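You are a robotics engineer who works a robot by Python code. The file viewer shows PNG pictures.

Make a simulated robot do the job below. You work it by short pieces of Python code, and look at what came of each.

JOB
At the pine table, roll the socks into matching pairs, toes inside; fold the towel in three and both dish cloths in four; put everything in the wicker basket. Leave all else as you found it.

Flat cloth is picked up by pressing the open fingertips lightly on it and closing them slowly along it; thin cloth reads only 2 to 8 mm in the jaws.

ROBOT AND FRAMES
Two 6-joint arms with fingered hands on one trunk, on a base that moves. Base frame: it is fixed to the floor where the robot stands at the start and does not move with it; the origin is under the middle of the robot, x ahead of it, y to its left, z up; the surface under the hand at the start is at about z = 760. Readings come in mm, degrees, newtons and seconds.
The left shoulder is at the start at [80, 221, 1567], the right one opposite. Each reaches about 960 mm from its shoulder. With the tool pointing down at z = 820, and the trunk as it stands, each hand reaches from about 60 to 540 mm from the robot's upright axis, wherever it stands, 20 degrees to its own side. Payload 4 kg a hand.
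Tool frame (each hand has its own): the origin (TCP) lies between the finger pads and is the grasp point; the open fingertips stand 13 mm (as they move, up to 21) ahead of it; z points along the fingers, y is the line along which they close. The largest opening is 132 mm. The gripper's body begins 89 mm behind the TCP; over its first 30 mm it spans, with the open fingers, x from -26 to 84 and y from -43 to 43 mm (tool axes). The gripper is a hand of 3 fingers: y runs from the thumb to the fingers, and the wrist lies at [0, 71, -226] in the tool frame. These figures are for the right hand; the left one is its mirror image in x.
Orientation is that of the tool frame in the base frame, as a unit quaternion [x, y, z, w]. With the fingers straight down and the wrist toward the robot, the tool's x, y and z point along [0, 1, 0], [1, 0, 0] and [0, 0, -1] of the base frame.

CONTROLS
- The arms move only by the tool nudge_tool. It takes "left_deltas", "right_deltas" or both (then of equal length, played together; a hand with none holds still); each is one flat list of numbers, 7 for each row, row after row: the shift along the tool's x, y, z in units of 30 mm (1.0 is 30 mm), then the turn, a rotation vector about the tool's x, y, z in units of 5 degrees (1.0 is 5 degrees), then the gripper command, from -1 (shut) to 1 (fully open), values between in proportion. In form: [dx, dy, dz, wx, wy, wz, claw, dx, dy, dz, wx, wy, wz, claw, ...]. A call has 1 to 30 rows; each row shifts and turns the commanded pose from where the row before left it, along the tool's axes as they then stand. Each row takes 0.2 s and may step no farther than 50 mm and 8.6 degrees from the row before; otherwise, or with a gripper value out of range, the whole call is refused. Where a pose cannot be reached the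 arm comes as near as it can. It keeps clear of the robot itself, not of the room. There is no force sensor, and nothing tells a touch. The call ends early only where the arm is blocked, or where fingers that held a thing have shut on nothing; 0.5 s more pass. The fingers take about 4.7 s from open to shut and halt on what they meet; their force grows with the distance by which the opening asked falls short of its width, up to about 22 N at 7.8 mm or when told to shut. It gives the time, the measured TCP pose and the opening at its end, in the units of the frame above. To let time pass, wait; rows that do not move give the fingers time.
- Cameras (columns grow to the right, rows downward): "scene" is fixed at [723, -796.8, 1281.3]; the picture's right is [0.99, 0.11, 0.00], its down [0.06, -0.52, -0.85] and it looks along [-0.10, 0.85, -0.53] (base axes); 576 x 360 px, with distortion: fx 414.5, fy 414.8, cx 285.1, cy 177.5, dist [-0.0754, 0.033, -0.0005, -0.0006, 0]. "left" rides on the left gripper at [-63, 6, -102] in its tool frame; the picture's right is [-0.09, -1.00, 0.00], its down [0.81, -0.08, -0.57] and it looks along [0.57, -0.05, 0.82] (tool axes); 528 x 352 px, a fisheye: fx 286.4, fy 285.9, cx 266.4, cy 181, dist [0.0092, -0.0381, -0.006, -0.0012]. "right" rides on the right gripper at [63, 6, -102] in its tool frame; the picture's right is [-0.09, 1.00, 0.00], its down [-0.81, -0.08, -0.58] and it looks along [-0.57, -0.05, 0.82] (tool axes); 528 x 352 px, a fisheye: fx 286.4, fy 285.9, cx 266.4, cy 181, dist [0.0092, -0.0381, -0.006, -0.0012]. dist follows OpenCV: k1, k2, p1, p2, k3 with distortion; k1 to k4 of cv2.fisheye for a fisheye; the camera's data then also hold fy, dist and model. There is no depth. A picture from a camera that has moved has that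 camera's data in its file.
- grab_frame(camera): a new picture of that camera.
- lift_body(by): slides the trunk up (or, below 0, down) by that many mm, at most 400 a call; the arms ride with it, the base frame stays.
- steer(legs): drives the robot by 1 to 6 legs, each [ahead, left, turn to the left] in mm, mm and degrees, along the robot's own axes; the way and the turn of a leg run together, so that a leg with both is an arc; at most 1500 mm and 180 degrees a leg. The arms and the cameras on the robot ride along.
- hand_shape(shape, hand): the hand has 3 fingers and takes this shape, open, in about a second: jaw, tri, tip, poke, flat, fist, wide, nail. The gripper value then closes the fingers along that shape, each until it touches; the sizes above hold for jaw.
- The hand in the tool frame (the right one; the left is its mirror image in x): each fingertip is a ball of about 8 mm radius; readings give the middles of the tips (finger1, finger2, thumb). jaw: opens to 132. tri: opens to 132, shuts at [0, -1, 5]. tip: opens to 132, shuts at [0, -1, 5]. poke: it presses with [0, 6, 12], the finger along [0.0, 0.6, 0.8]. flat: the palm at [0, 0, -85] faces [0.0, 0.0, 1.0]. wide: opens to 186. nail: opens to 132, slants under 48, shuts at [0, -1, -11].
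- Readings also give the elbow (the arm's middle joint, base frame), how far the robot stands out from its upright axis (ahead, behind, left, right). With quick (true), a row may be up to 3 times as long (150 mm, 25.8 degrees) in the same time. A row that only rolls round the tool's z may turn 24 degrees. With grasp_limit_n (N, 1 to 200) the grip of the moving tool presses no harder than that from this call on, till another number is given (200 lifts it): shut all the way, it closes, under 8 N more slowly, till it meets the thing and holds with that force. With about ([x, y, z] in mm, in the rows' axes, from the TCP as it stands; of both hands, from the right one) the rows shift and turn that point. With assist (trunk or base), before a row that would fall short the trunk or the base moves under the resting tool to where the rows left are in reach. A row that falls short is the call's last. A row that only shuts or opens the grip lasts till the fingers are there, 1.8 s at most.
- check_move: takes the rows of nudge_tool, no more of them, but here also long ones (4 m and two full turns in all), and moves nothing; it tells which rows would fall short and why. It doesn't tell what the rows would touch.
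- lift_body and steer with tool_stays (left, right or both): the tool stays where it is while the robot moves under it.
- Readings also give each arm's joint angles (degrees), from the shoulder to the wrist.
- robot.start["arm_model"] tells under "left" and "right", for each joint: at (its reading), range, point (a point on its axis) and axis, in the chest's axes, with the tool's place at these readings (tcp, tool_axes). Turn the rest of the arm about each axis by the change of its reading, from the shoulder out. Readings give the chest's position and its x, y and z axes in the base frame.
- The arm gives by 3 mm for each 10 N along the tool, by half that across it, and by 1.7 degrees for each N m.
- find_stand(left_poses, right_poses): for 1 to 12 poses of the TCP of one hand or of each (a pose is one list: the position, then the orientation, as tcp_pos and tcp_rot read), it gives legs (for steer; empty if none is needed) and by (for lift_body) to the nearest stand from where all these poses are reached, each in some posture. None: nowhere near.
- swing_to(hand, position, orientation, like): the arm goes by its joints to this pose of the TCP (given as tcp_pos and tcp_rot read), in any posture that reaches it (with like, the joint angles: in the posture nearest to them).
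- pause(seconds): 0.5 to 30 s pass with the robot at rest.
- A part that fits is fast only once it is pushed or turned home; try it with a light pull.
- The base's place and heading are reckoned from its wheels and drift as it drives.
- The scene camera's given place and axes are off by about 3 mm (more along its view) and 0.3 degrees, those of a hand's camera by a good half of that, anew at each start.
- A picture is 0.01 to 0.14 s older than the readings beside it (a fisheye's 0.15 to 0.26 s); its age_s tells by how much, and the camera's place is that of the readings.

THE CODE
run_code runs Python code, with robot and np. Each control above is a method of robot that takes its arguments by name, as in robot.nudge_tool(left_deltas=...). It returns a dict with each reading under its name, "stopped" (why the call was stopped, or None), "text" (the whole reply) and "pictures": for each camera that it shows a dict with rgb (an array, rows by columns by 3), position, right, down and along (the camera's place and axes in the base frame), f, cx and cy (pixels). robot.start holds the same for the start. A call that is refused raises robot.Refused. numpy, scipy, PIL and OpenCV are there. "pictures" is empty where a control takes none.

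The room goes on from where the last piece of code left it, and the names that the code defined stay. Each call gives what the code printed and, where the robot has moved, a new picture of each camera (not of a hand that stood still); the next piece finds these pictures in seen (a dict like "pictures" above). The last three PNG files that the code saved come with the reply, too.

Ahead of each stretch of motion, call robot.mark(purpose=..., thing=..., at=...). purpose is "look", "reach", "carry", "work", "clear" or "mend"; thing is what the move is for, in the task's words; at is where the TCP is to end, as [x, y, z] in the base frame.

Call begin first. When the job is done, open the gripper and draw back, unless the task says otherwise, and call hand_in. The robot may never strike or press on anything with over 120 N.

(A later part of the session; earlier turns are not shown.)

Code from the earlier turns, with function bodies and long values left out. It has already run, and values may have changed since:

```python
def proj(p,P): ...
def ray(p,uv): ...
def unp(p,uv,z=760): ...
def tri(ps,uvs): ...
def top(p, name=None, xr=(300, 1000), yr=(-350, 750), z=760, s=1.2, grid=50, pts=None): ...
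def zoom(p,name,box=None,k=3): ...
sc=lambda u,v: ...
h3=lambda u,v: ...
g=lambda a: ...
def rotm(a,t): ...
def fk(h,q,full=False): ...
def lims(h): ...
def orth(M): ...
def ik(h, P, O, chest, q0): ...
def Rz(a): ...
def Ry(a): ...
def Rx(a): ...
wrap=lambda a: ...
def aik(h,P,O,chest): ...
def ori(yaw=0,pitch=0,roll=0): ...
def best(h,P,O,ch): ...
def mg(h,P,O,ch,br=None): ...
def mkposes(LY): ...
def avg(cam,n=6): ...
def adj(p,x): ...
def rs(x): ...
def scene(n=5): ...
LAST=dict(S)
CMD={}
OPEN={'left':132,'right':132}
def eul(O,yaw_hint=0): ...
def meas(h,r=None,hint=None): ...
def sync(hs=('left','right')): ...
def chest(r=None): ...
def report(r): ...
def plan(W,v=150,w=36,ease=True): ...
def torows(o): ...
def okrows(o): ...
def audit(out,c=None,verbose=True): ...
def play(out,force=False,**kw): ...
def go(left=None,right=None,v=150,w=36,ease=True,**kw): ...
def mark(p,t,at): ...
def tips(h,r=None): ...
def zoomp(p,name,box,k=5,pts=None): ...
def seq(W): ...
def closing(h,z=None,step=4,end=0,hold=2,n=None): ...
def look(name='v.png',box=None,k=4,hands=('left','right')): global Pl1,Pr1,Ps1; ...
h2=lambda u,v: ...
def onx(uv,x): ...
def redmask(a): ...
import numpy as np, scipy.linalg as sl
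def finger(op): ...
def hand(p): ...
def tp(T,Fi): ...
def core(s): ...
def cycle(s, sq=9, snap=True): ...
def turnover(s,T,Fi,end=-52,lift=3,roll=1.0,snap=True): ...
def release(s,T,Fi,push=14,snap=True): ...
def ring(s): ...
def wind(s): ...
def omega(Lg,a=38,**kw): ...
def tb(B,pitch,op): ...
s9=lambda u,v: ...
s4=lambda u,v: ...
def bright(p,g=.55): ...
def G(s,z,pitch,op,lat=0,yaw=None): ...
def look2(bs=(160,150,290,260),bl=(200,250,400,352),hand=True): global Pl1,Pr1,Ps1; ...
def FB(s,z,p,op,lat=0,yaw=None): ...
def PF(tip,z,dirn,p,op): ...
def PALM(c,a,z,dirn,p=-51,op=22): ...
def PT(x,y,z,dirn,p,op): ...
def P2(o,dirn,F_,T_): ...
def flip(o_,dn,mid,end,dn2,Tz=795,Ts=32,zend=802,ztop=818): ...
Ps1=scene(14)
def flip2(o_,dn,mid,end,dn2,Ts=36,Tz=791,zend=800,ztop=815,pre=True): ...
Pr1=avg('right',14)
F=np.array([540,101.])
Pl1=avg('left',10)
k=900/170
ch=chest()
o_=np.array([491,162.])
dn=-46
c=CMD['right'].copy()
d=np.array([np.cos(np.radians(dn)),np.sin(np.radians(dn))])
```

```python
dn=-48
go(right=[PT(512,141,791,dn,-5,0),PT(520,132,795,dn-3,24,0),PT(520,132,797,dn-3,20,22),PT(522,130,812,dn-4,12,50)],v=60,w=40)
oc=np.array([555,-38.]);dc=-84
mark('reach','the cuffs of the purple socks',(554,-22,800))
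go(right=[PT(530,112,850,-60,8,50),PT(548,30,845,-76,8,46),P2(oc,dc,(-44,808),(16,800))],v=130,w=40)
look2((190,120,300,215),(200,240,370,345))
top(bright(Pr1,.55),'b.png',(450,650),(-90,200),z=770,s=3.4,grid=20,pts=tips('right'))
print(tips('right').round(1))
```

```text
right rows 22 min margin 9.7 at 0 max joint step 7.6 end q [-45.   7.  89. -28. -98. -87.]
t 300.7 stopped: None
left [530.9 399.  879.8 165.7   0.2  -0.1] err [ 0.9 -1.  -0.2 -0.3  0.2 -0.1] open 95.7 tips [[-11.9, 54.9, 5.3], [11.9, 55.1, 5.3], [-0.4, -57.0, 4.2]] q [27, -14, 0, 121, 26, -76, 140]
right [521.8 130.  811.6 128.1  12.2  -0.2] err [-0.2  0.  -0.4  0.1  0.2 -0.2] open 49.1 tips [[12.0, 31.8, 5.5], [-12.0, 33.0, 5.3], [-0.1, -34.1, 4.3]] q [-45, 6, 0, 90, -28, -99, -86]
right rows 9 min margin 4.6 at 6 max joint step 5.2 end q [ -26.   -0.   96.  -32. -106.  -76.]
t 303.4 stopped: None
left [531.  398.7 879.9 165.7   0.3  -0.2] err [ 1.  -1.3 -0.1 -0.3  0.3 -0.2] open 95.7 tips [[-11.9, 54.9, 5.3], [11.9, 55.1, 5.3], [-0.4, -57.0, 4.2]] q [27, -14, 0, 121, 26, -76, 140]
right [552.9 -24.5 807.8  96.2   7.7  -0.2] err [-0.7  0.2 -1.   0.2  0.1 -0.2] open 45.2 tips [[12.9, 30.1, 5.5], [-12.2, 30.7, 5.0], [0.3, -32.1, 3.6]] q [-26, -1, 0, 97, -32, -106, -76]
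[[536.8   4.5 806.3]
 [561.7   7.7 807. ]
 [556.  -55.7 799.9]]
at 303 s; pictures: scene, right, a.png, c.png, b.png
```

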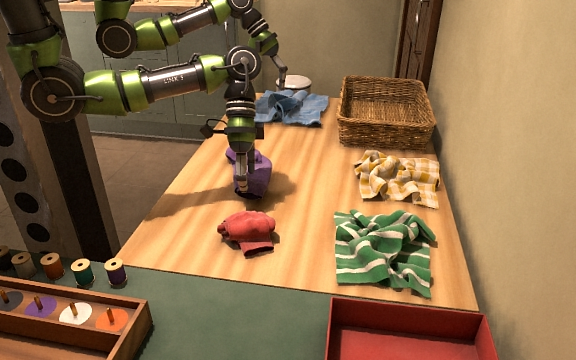

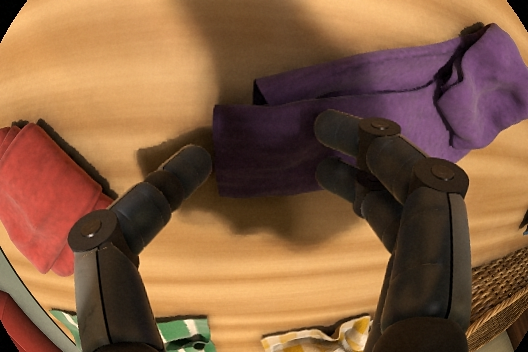

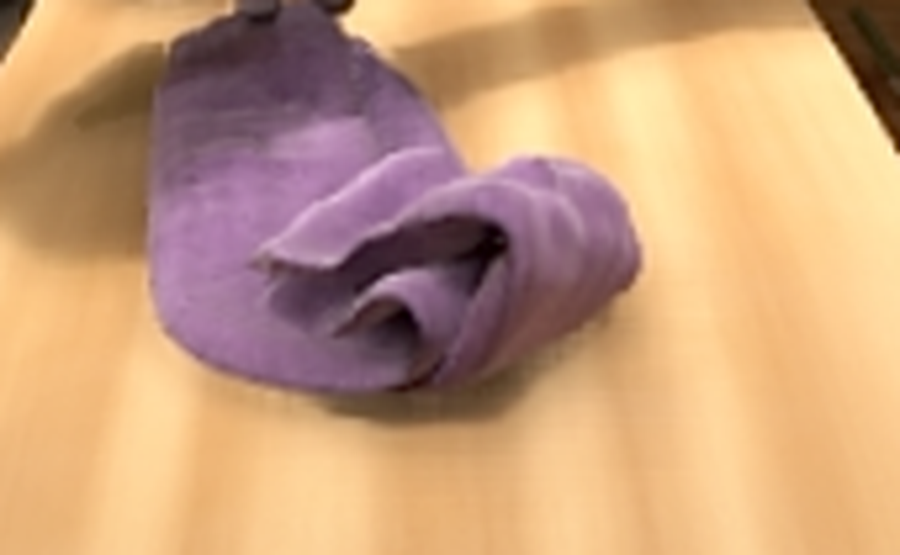

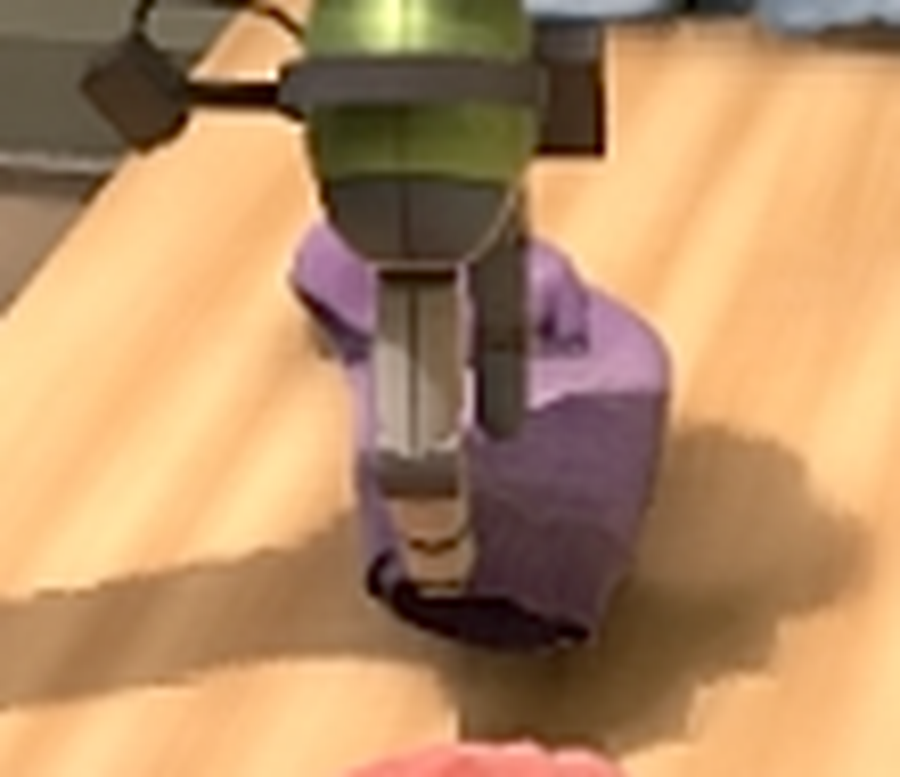

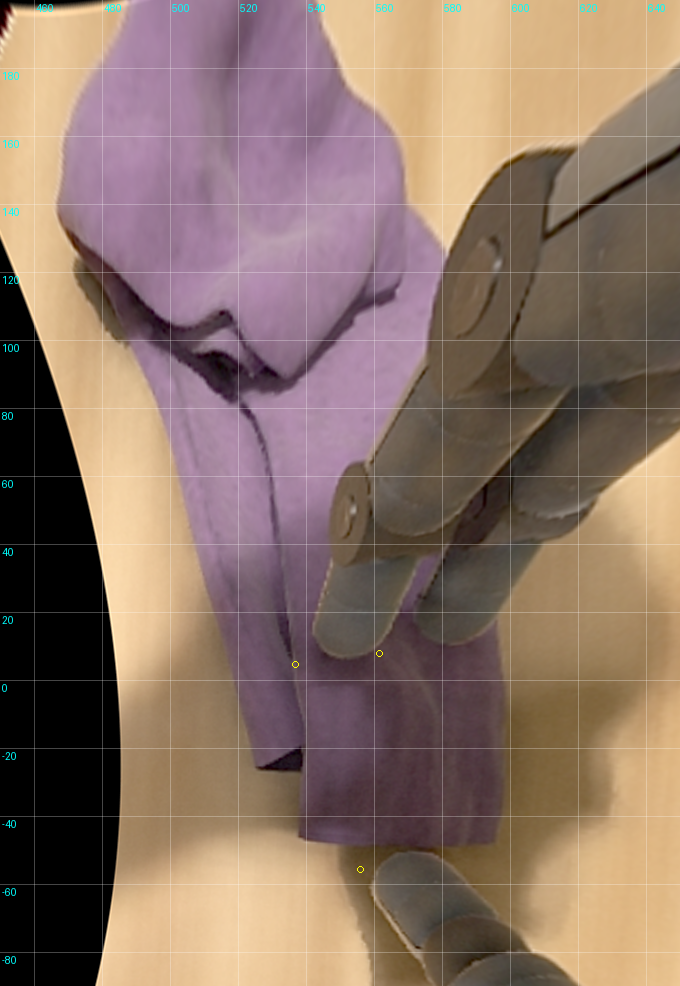

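```python
oc=np.array([557,-38.]);dc=-86
go(right=[P2(oc,dc,(-43,785),(21,776)),P2(oc,dc,(-43,775.5),(21,768.5))],v=50,w=30)
go(right=[P2(oc,dc,(-43,775.5),(0,768.3)),P2(oc,dc,(-43,775.5),(-14,768.3)),P2(oc,dc,(-42,775.5),(-28,769))],v=20,w=25,grasp_limit_n=200)
look2((190,120,300,215),(200,240,370,345))
print(tips('right').round(1),CMD['right'])
```

```text
right rows 5 min margin 9.0 at 0 max joint step 1.7 end q [ -26.    1.   90.  -32. -103.  -71.]
t 305.0 stopped: None
left [530.7 398.7 879.9 165.7   0.2  -0.1] err [ 0.7 -1.3 -0.1 -0.3  0.2 -0.1] open 95.7 tips [[-11.9, 54.9, 5.3], [11.9, 55.1, 5.3], [-0.4, -57.0, 4.2]] q [27, -14, 0, 121, 26, -76, 140]
right [556.1 -27.  777.9  94.    6.4  -0.1] err [-0.2  0.5  1.1  0.   0.2 -0.1] open 48.1 tips [[12.1, 32.4, 4.2], [-11.9, 32.2, 5.3], [0.3, -33.5, 4.1]] q [-27, 0, 0, 91, -32, -103, -71]
right rows 11 min margin 12.3 at 0 max joint step 4.0 end q [-19.  -2.  93. -15. -95. -76.]
t 307.7 stopped: None
left [530.9 398.6 880.  165.7   0.3  -0.2] err [ 0.9 -1.4  0.  -0.3  0.3 -0.2] open 95.7 tips [[-11.9, 54.9, 5.3], [11.9, 55.1, 5.3], [-0.4, -57.0, 4.2]] q [27, -14, 0, 121, 26, -76, 140]
right [554.2  -5.  776.   94.   25.    0.1] err [-0.5  0.4 -0.5 -0.   0.1  0.1] open 9.1 tips [[12.9, 7.2, 2.9], [-12.1, 7.2, 3.2], [-0.1, -5.5, -0.1]] q [-19, -2, 0, 94, -15, -95, -76]
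[[540.8   1.8 776.4]
 [565.7   3.7 776.1]
 [554.6 -10.  773.8]] [554.7  -5.4 776.5  94.   24.9   0.    0. ]
at 308 s; pictures: scene, right, a.png, b.png, c.png
```

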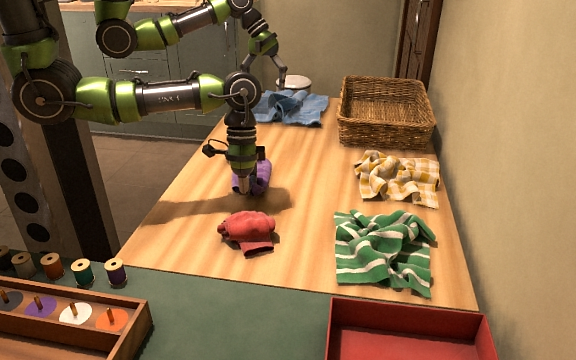

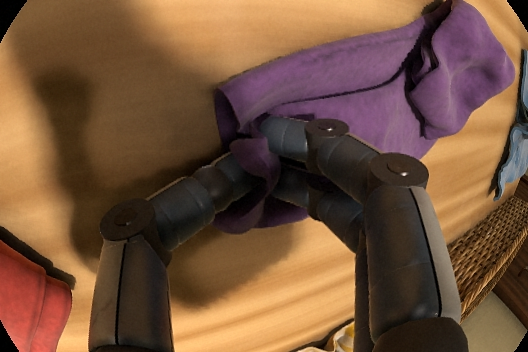

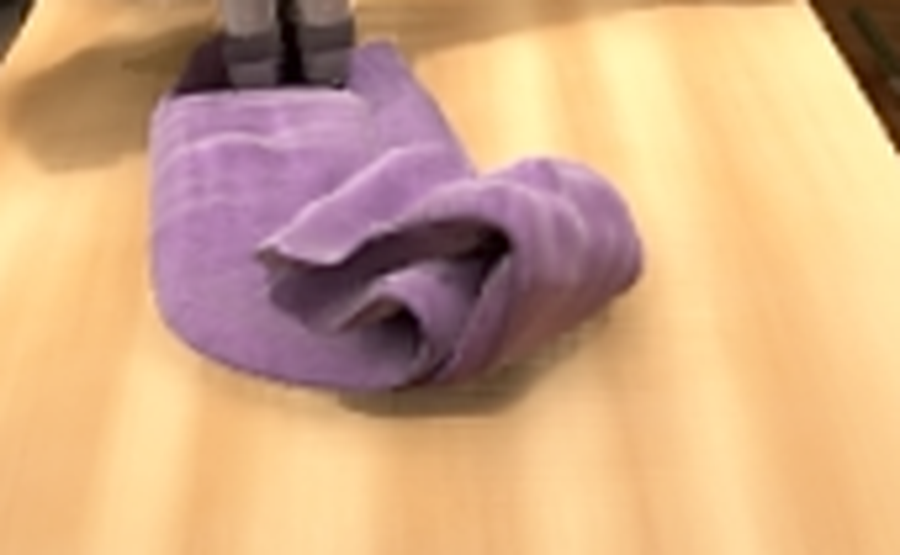

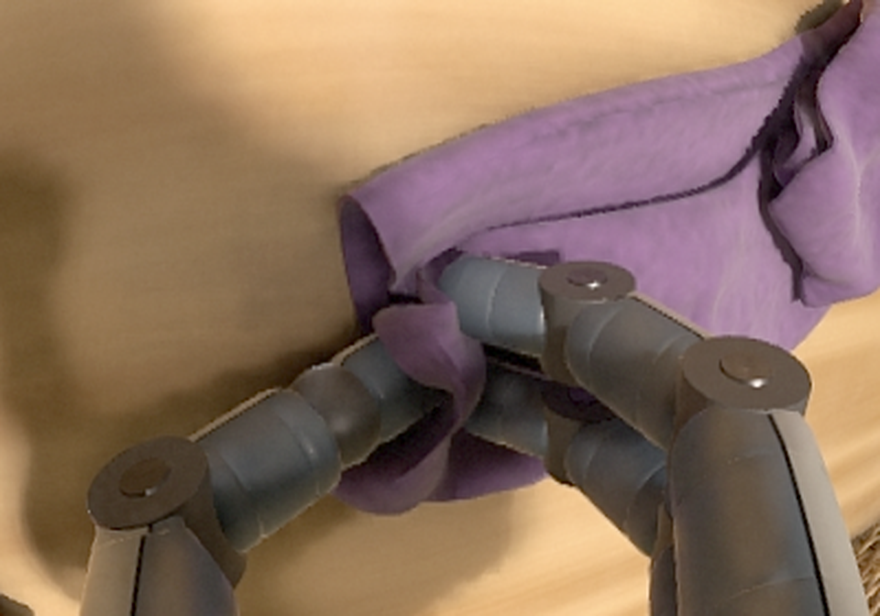

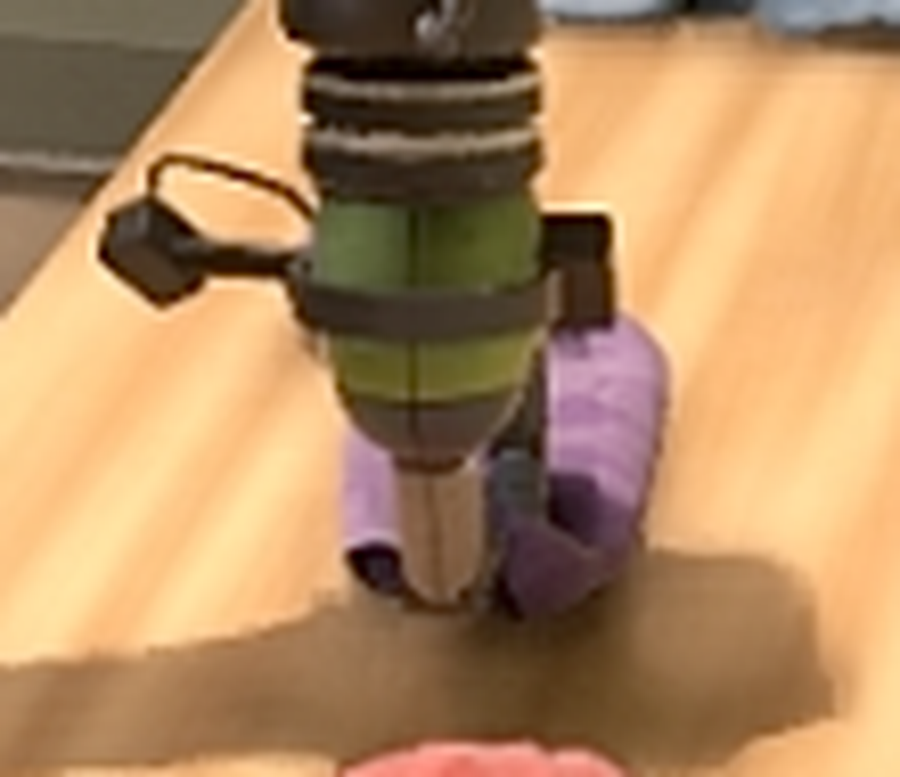

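```python
mark('work','roll the purple socks',(495,160,805))
go(right=[PT(553,6,805,-84,22,0),PT(549,45,848,-74,16,0)],v=70,w=40)
look2((190,120,300,215),(200,240,370,352))
print(tips('right').round(1))
```

```text
right rows 8 min margin 7.1 at 8 max joint step 2.4 end q [ -31.    2.  100.  -25. -108.  -81.]
t 309.8 stopped: None
left [530.9 398.8 879.9 165.7   0.3  -0.2] err [ 0.9 -1.2 -0.1 -0.3  0.3 -0.2] open 95.7 tips [[-11.9, 54.9, 5.3], [11.9, 55.1, 5.3], [-0.4, -57.0, 4.2]] q [27, -14, 0, 121, 26, -76, 140]
right [548.3  46.1 848.1 106.2  16.4   0.2] err [-0.7  1.1  0.1  0.2  0.4  0.2] open 9.1 tips [[12.9, 7.2, 2.9], [-12.1, 7.2, 3.2], [-0.1, -5.5, -0.1]] q [-31, 2, 0, 101, -24, -108, -82]
[[533.7  49.9 847.4]
 [557.7  57.  847. ]
 [549.9  41.  846.6]]
at 310 s; pictures: scene, right, a.png, b.png, c.png
```

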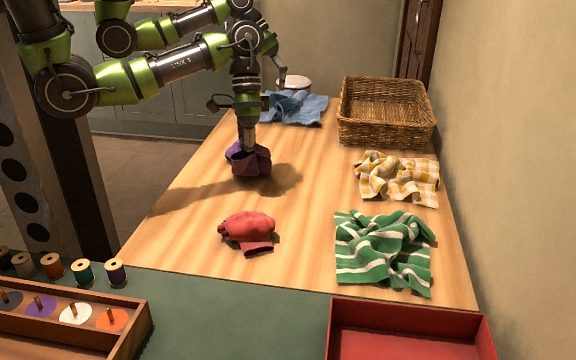

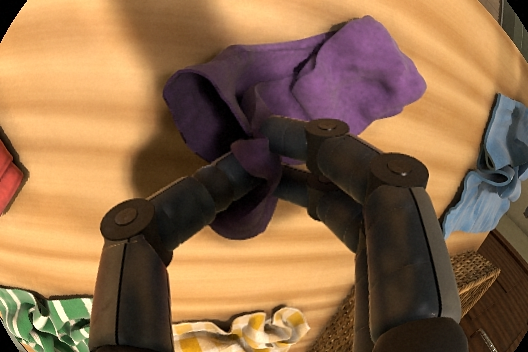

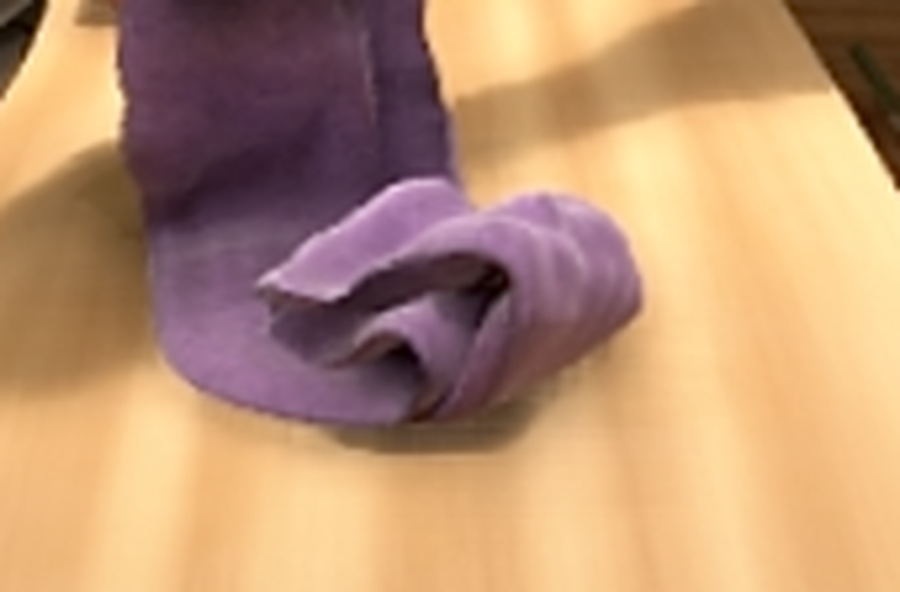

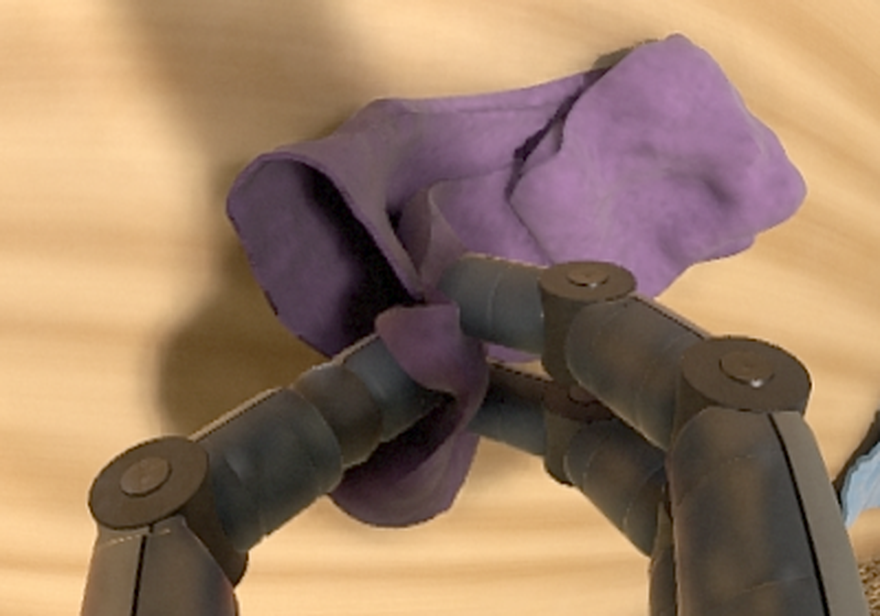

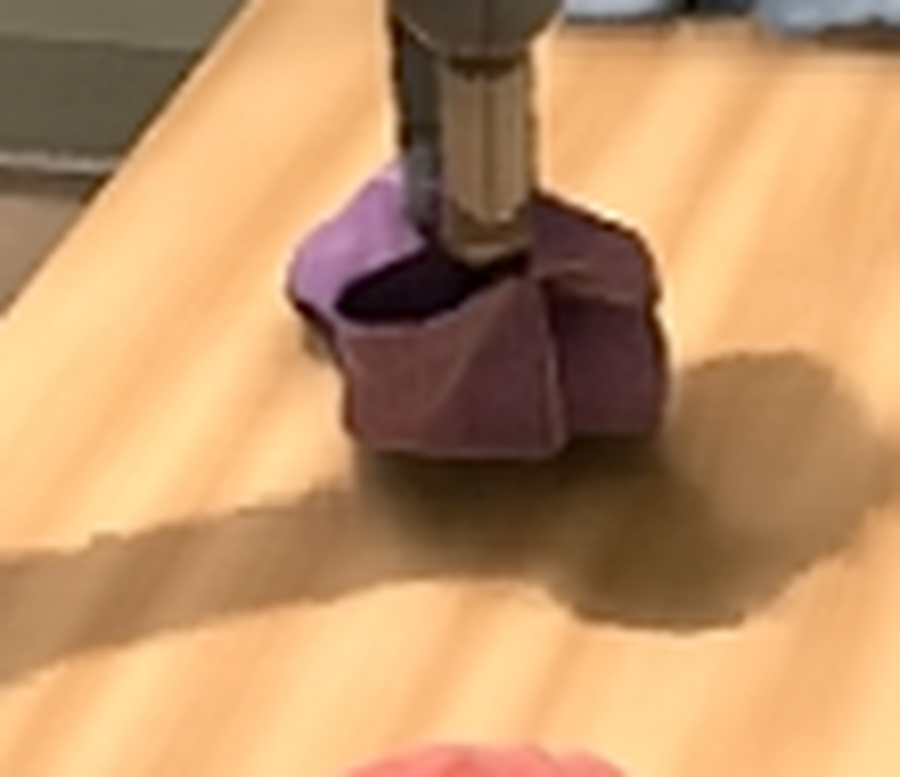

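```python
go(right=[PT(536,95,868,-58,12,0),PT(510,140,850,-47,-2,0),PT(490,164,822,-43,-16,0)],v=70,w=40)
look2((190,120,300,215),(170,215,340,340))
print(tips('right').round(1))
```

```text
right rows 12 min margin 6.9 at 2 max joint step 4.7 end q [ -65.   10.   80.  -55. -105.  -80.]
t 313.4 stopped: None
left [531.1 399.2 879.7 165.7   0.3  -0.2] err [ 1.1 -0.8 -0.3 -0.3  0.3 -0.2] open 95.7 tips [[-11.9, 54.9, 5.3], [11.9, 55.1, 5.3], [-0.4, -57.0, 4.2]] q [27, -14, 0, 121, 26, -76, 140]
right [489.7 164.4 821.7 136.9 -15.9  -0.3] err [-0.3  0.4 -0.3 -0.1  0.1 -0.3] open 8.6 tips [[12.9, 7.2, 2.9], [-12.1, 7.2, 3.2], [-0.1, -5.5, -0.1]] q [-66, 10, 0, 80, -55, -106, -80]
[[476.4 159.2 816.9]
 [493.6 177.4 816.7]
 [493.6 160.9 823.3]]
at 313 s; pictures: scene, right, a.png, b.png, c.png
```

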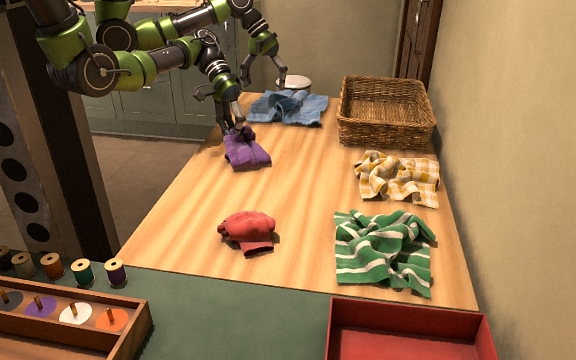

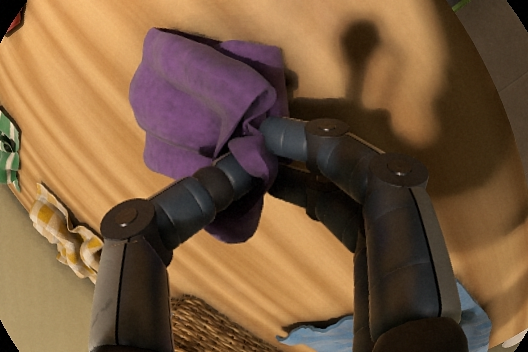

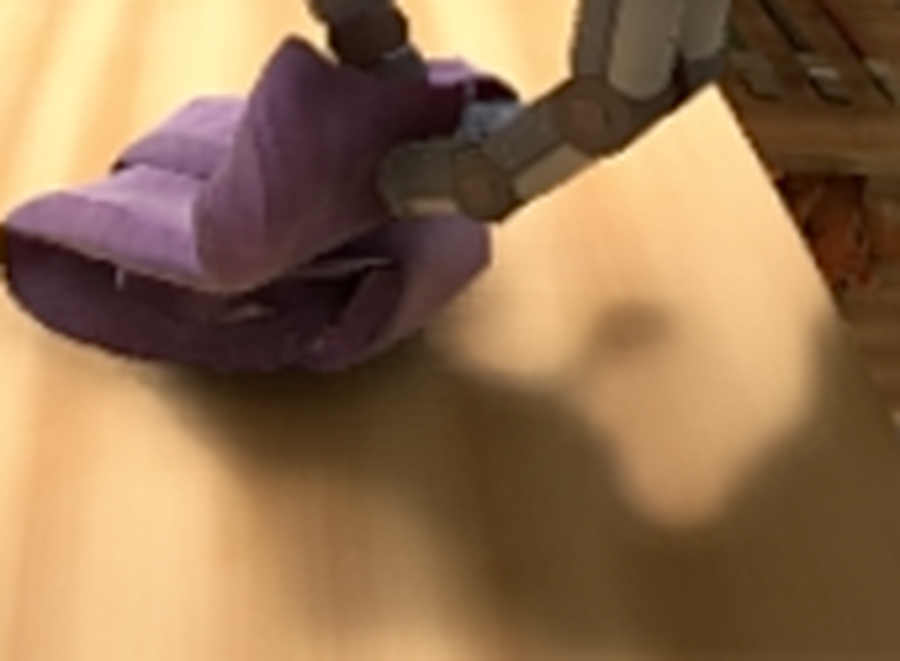

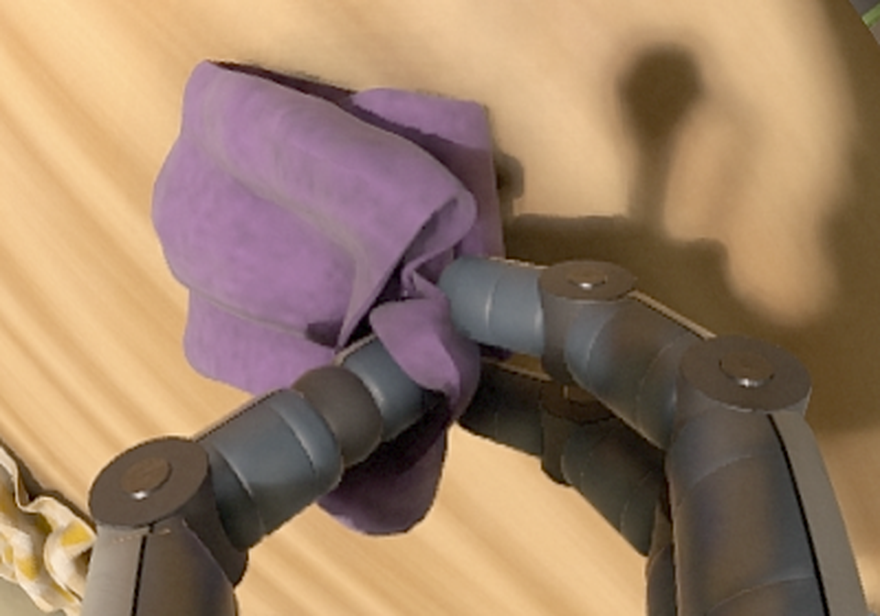

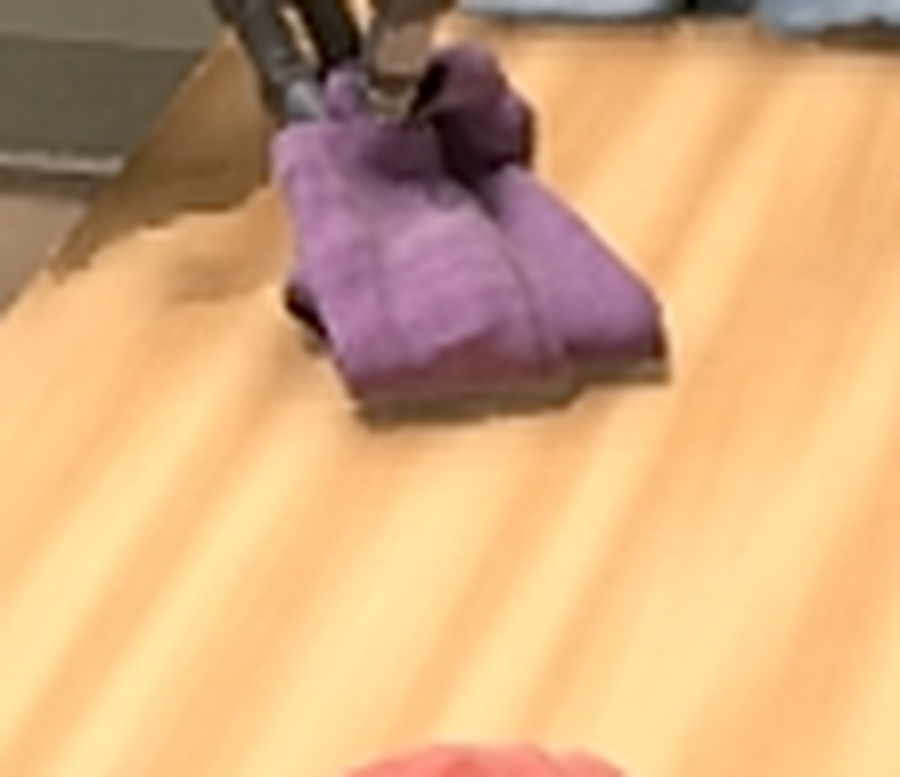

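```python
top(bright(Pr1,.55),'d.png',(420,640),(30,250),z=785,s=3.6,grid=20,pts=tips('right'))
go(right=[PT(474,181,812,-43,-24,0),PT(464,192,792,-42,-30,0)],v=45,w=30)
Pl1=avg('left',6);Pr1=avg('right',3)
a=zoomp(bright(Pl1,.7),'a.png',(150,200,330,330),5);a.rotate(180).save('a.png')
top(bright(Pr1,.55),'b.png',(420,640),(30,250),z=785,s=3.6,grid=20,pts=tips('right'))
print(tips('right').round(1))
```

```text
right rows 7 min margin 6.0 at 5 max joint step 4.5 end q [ -74.   19.   56.  -63. -109.  -66.]
t 315.1 stopped: None
left [530.9 399.5 879.7 165.7   0.2  -0.1] err [ 0.9 -0.5 -0.3 -0.3  0.2 -0.1] open 95.7 tips [[-11.9, 54.9, 5.3], [11.9, 55.1, 5.3], [-0.4, -57.0, 4.2]] q [26, -14, 0, 121, 25, -76, 140]
right [463.8 192.5 792.4 137.8 -29.6  -0.1] err [-0.2  0.5  0.4 -0.2  0.4 -0.1] open 8.6 tips [[12.9, 7.2, 2.9], [-12.1, 7.2, 3.2], [-0.1, -5.5, -0.1]] q [-75, 18, 0, 58, -62, -109, -66]
[[451.6 186.2 786.3]
 [468.5 204.6 786.1]
 [467.4 189.4 795.2]]
at 316 s; pictures: scene, right, d.png, a.png, b.png
```

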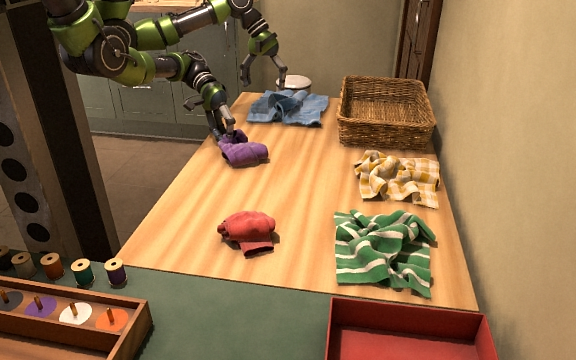

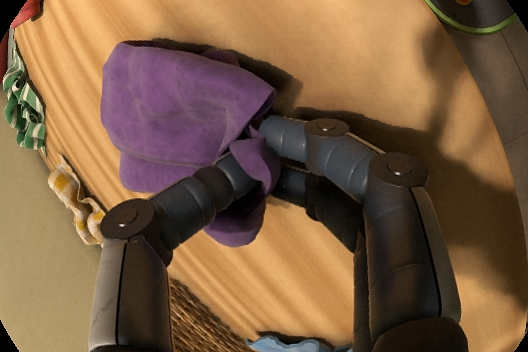

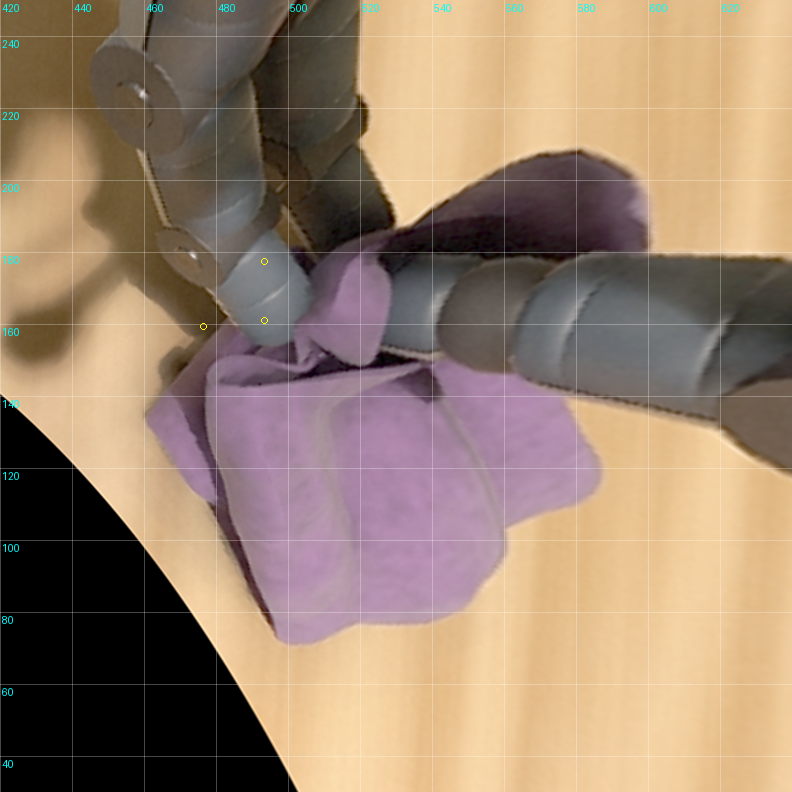

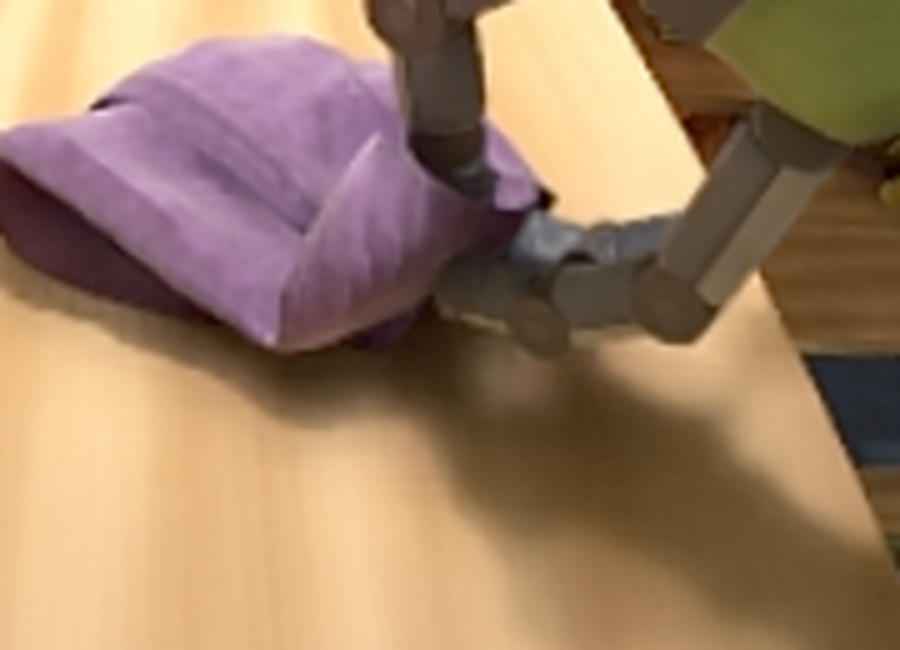

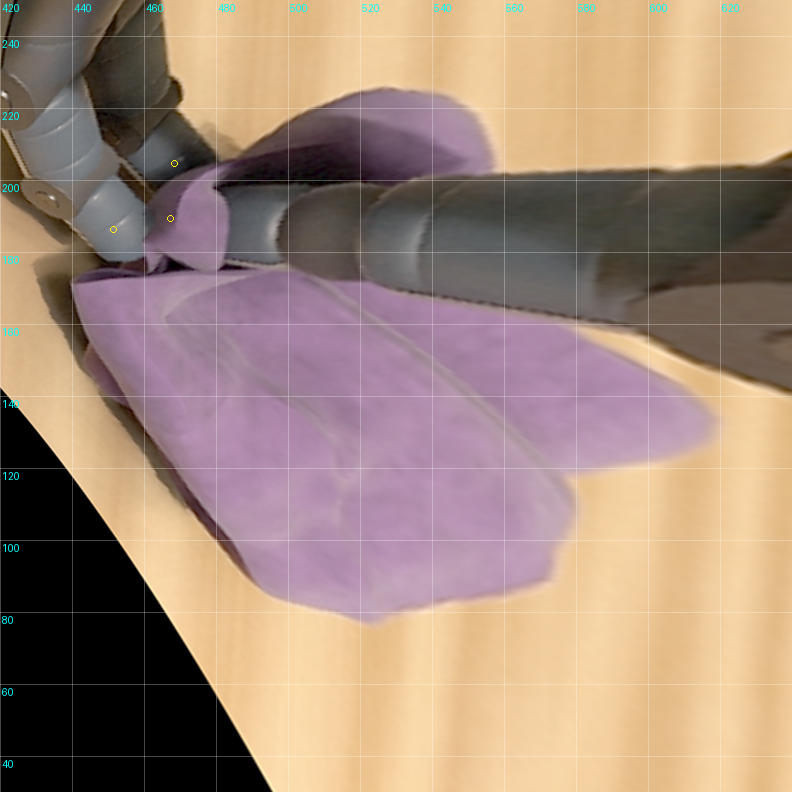

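```python
o_=np.array([463,193.]);dn=-42
mark('clear','the purple socks',(490,160,865))
go(right=[P2(o_,dn,(-14,776),(2,786)),P2(o_,dn,(-36,778),(0,792)),P2(o_,dn,(-40,815),(4,826)),PT(480,170,865,-48,2,60)],v=70,w=36)
look2((190,120,300,215),(160,215,340,345))
top(bright(Pr1,.55),'b.png',(400,640),(30,270),z=780,s=3.6,grid=20,pts=tips('right'))
print(tips('right').round(1))
```

```text
right rows 15 min margin 4.8 at 13 max joint step 5.8 end q [ -58.    8.   94.  -39. -110.  -86.]
t 318.2 stopped: None
left [531.  399.4 879.6 165.7   0.3  -0.2] err [ 1.  -0.6 -0.4 -0.3  0.3 -0.2] open 95.7 tips [[-11.9, 54.9, 5.3], [11.9, 55.1, 5.3], [-0.4, -57.0, 4.2]] q [27, -14, 0, 121, 26, -76, 140]
right [448.4 206.6 800.9 138.  -18.2   0.2] err [-31.6  36.6 -64.1   6.  -20.2   0.2] open 25.7 tips [[12.6, 20.5, 4.6], [-12.6, 20.9, 5.7], [-0.1, -21.4, 4.2]] q [-73, 15, 0, 69, -54, -108, -71]
[[426.5 209.3 790.2]
 [443.4 228.  788.9]
 [464.5 192.2 803.6]]
at 318 s; pictures: scene, right, a.png, c.png, b.png
```

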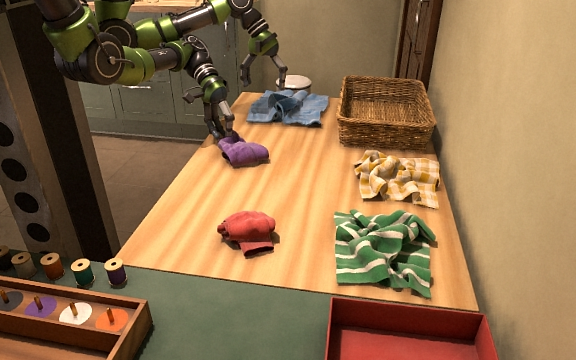

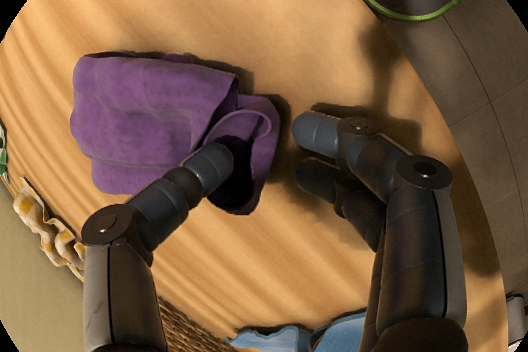

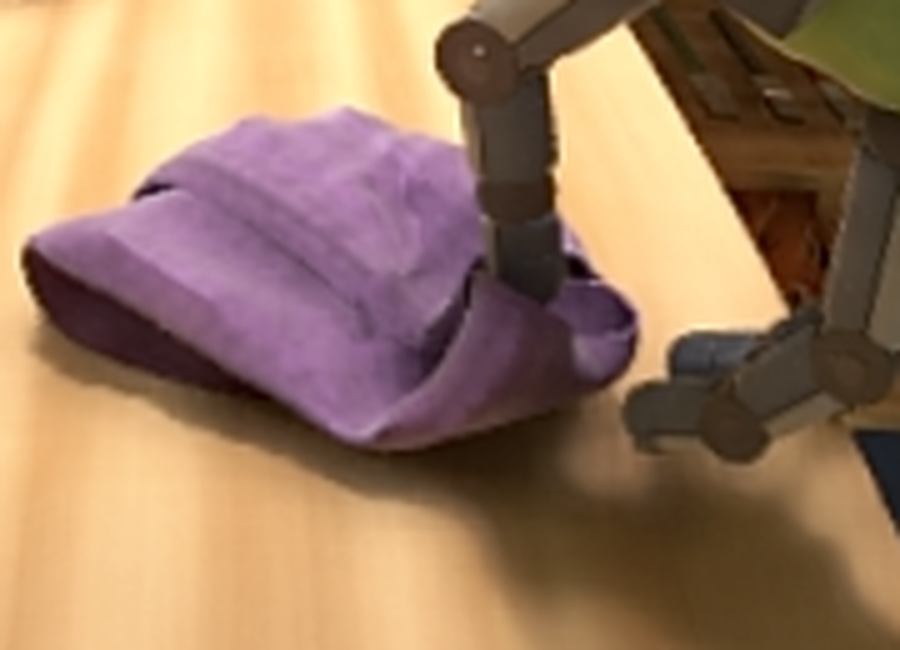

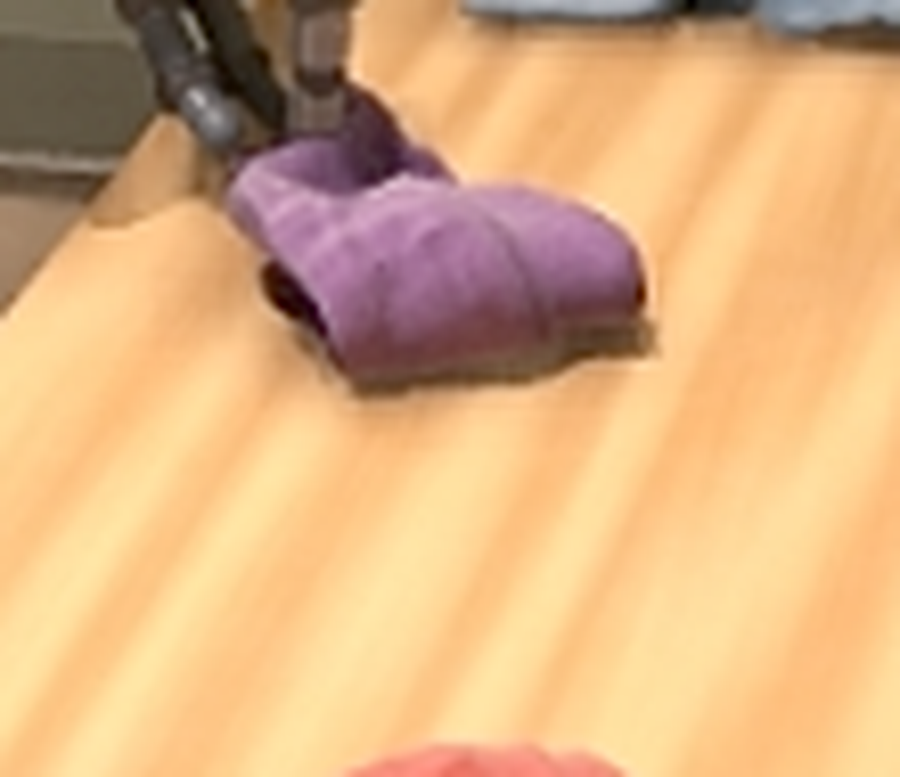

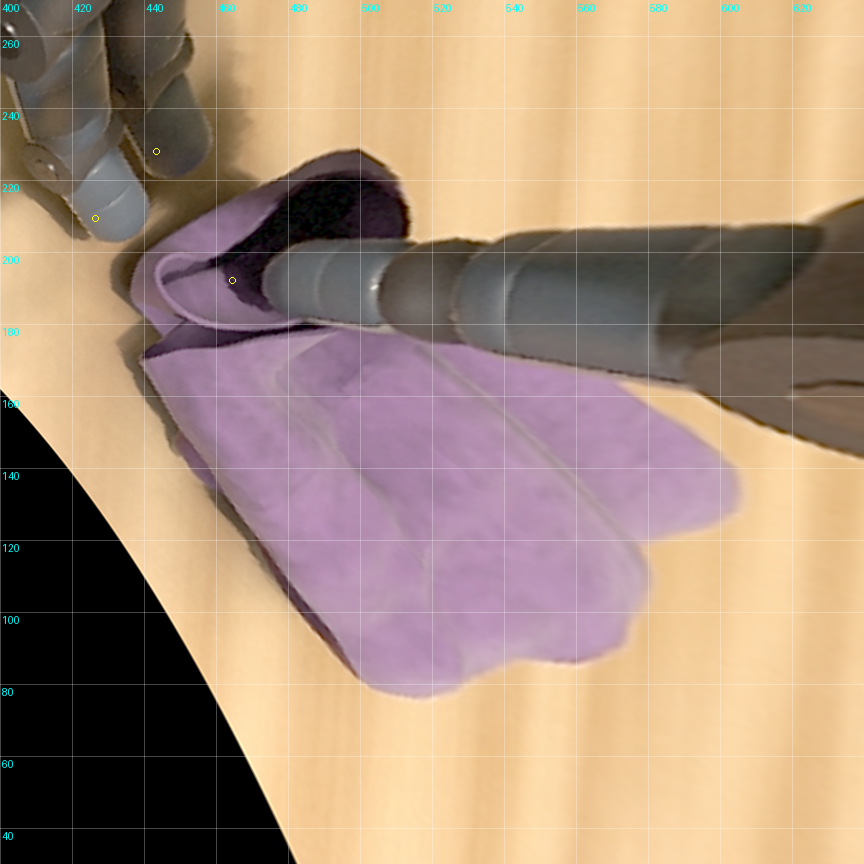

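```python
print(LAST['text'])
```

```text
clock: 318.2
left_tcp_pos: [531.0, 399.4, 879.6]
left_tcp_rot: [-0.614, 0.79, 0.003, 0.0]
left_opening: 95.7
left_shape: jaw
left_fingertips: [[-11.9, 54.9, 5.3], [11.9, 55.1, 5.3], [-0.4, -57.0, 4.2]]
left_joint angles: [26.6, -14.2, 0.0, 120.9, 25.5, -75.9, 139.6]
left_elbow: [160.0, 263.0, 1044.0]
right_tcp_pos: [448.4, 206.6, 800.9]
right_tcp_rot: [-0.401, 0.902, -0.145, 0.063]
right_opening: 25.7
right_shape: jaw
right_fingertips: [[12.6, 20.5, 4.6], [-12.6, 20.9, 5.7], [-0.1, -21.4, 4.2]]
right_joint angles: [-73.2, 15.3, 0.0, 69.0, -53.9, -108.1, -70.9]
right_elbow: [249.0, -24.0, 1065.0]
right hand out of reach, approached as far as the arm can: row 7 (row 7: the arm would meet the other arm; short by 6.0 mm and 1.0 degrees)
right joints allow a turn about the tool's z of: [10.0, -100.0]
trunk travel left (down, up): [-669.0, 171.0]
robot x, y, heading: [127.2, 62.5, 0.1]
stands out: [480.0, 290.0, 420.0, 310.0]
chest position: [131.0, 68.0, 1416.9]
chest axes: [[1.0, 0.0019, -0.0011], [-0.0019, 1.0, -0.0011], [0.0011, 0.0011, 1.0]]
at 318 s; pictures: none, as the robot has not moved
```

```python
def play(out,force=False,**kw):
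    m=audit(out)
    if m<0.5 and not force: raise RuntimeError('margin %s'%m)
    rows={h:torows(o) for h,o in out.items()};n=len(next(iter(rows.values())));k=int(np.ceil(n/30));ed=np.linspace(0,n,k+1).round().astype(int)
    for a,b in zip(ed[:-1],ed[1:]):
        r=robot.nudge_tool(**{h+'_deltas':[float(x) for x in rows[h][a:b].ravel()] for h in rows},**kw)
        for h in rows: CMD[h]=out[h][b].copy();OPEN[h]=CMD[h][6]
        if r['stopped'] or 'out of reach' in r['text']:
            print(r['text']);report(r)
            for h in rows:
                if CMD[h][6]>0: OPEN[h]=r[h+'_opening']
            sync(tuple(rows));raise RuntimeError('stopped')
    brief(r,rows);return r
def brief(r,hs):
    LAST.update({k:v for k,v in r.items() if k!='pictures'})
    for h in hs:
        m=meas(h);print('t',r.get('clock'),h,m.round(1),'err',(m-CMD[h][:6]).round(1),'open',r[h+'_opening'])
OPEN['right']=26;sync(('right',));print(CMD)
for by in (62,130,170,210):
  for cz in (1417,1480):
    ch=(np.array([131,by+5.,cz]),0.)
    print(by,cz,[[round(mg('right',P,ori(yw,p,0),ch)) for p in ps] for P,yw,ps in [((440,210,785),137,(-20,-30,-45,-54)),((500,150,785),125,(-20,-30,-45,-54)),((535,95,785),105,(0,-20,-30,-45)),((555,-20,790),94,(0,25,60)),((545,60,830),105,(40,60,85))]])
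```

```text
{'left': array([530., 400., 880., 166.,   0.,   0.,  95.]), 'right': array([448.4, 206.6, 800.9, 138. , -18.2,   0.2,  26. ])}
62 1417 [[7, 5, -99, -99], [6, 3, -99, -99], [7, -1, -3, -99], [7, 19, 29], [18, 23, 26]]
62 1480 [[16, -99, -99, -99], [15, -99, -99, -99], [16, 10, -99, -99], [16, 29, 39], [28, 34, 36]]
130 1417 [[7, 3, -2, -3], [8, 4, -1, -4], [9, 1, -2, -6], [12, 21, 25], [18, 20, 20]]
130 1480 [[14, 10, -99, -99], [15, 11, -99, -99], [18, 9, 6, -99], [21, 31, 36], [28, 30, 31]]
170 1417 [[8, 4, -2, -6], [10, 6, 0, -4], [12, 4, 0, -5], [16, 23, 24], [18, 18, 17]]
170 1480 [[15, 10, 5, -99], [16, 11, 6, -99], [21, 11, 7, -99], [24, 33, 35], [28, 28, 29]]
210 1417 [[10, 5, -2, -5], [13, 8, 1, -3], [15, 7, 3, -3], [20, 25, 23], [18, 16, 14]]
210 1480 [[16, 11, 3, -99], [19, 13, 6, -99], [24, 14, 9, 4], [28, 35, 34], [28, 27, 27]]
at 318 s; pictures: none, as the robot has not moved
```

```python
mark('mend','the purple socks',CMD['right'])
r=robot.steer(legs=[[0,120,0]],tool_stays='both');report(r)
r=robot.lift_body(by=55,tool_stays='both');report(r);sync();print(chest(),r['robot x, y, heading'])
look2((190,120,300,215),(160,215,340,345))
top(bright(Pr1,.55),'b.png',(400,640),(30,270),z=785,s=3.6,grid=20,pts=tips('right'))
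```

```text
t 321.5 stopped: None
left [531.  400.  880.2 165.8   0.2  -0.1] err [ 1.   0.   0.2 -0.2  0.2 -0.1] open 95.7 tips [[-11.9, 54.9, 5.3], [11.9, 55.1, 5.3], [-0.4, -57.0, 4.2]] q [2, -19, 0, 125, 11, -67, 163]
right [448.5 207.5 801.8 138.  -18.3  -0. ] err [ 0.1  0.9  0.9  0.1 -0.1 -0.2] open 26.0 tips [[12.6, 20.5, 4.6], [-12.6, 20.9, 5.7], [-0.1, -21.4, 4.2]] q [-68, -3, 0, 92, -56, -106, -78]
t 323.1 stopped: None
left [530.8 400.  879.7 165.9   0.3  -0.2] err [ 0.8  0.  -0.3 -0.1  0.3 -0.2] open 95.7 tips [[-11.9, 54.9, 5.3], [11.9, 55.1, 5.3], [-0.4, -57.0, 4.2]] q [2, -20, 0, 116, 12, -58, 161]
right [448.9 207.2 801.3 138.  -18.3  -0. ] err [ 0.5  0.6  0.4  0.1 -0.1 -0.2] open 26.0 tips [[12.6, 20.5, 4.6], [-12.6, 20.9, 5.7], [-0.1, -21.4, 4.2]] q [-68, -1, 0, 80, -54, -101, -70]
(array([ 130.9,  187.7, 1472.2]), np.float64(0.22345240720191156)) [131.0, 186.7, 0.5]
at 323 s; pictures: scene, a.png, c.png, b.png
```

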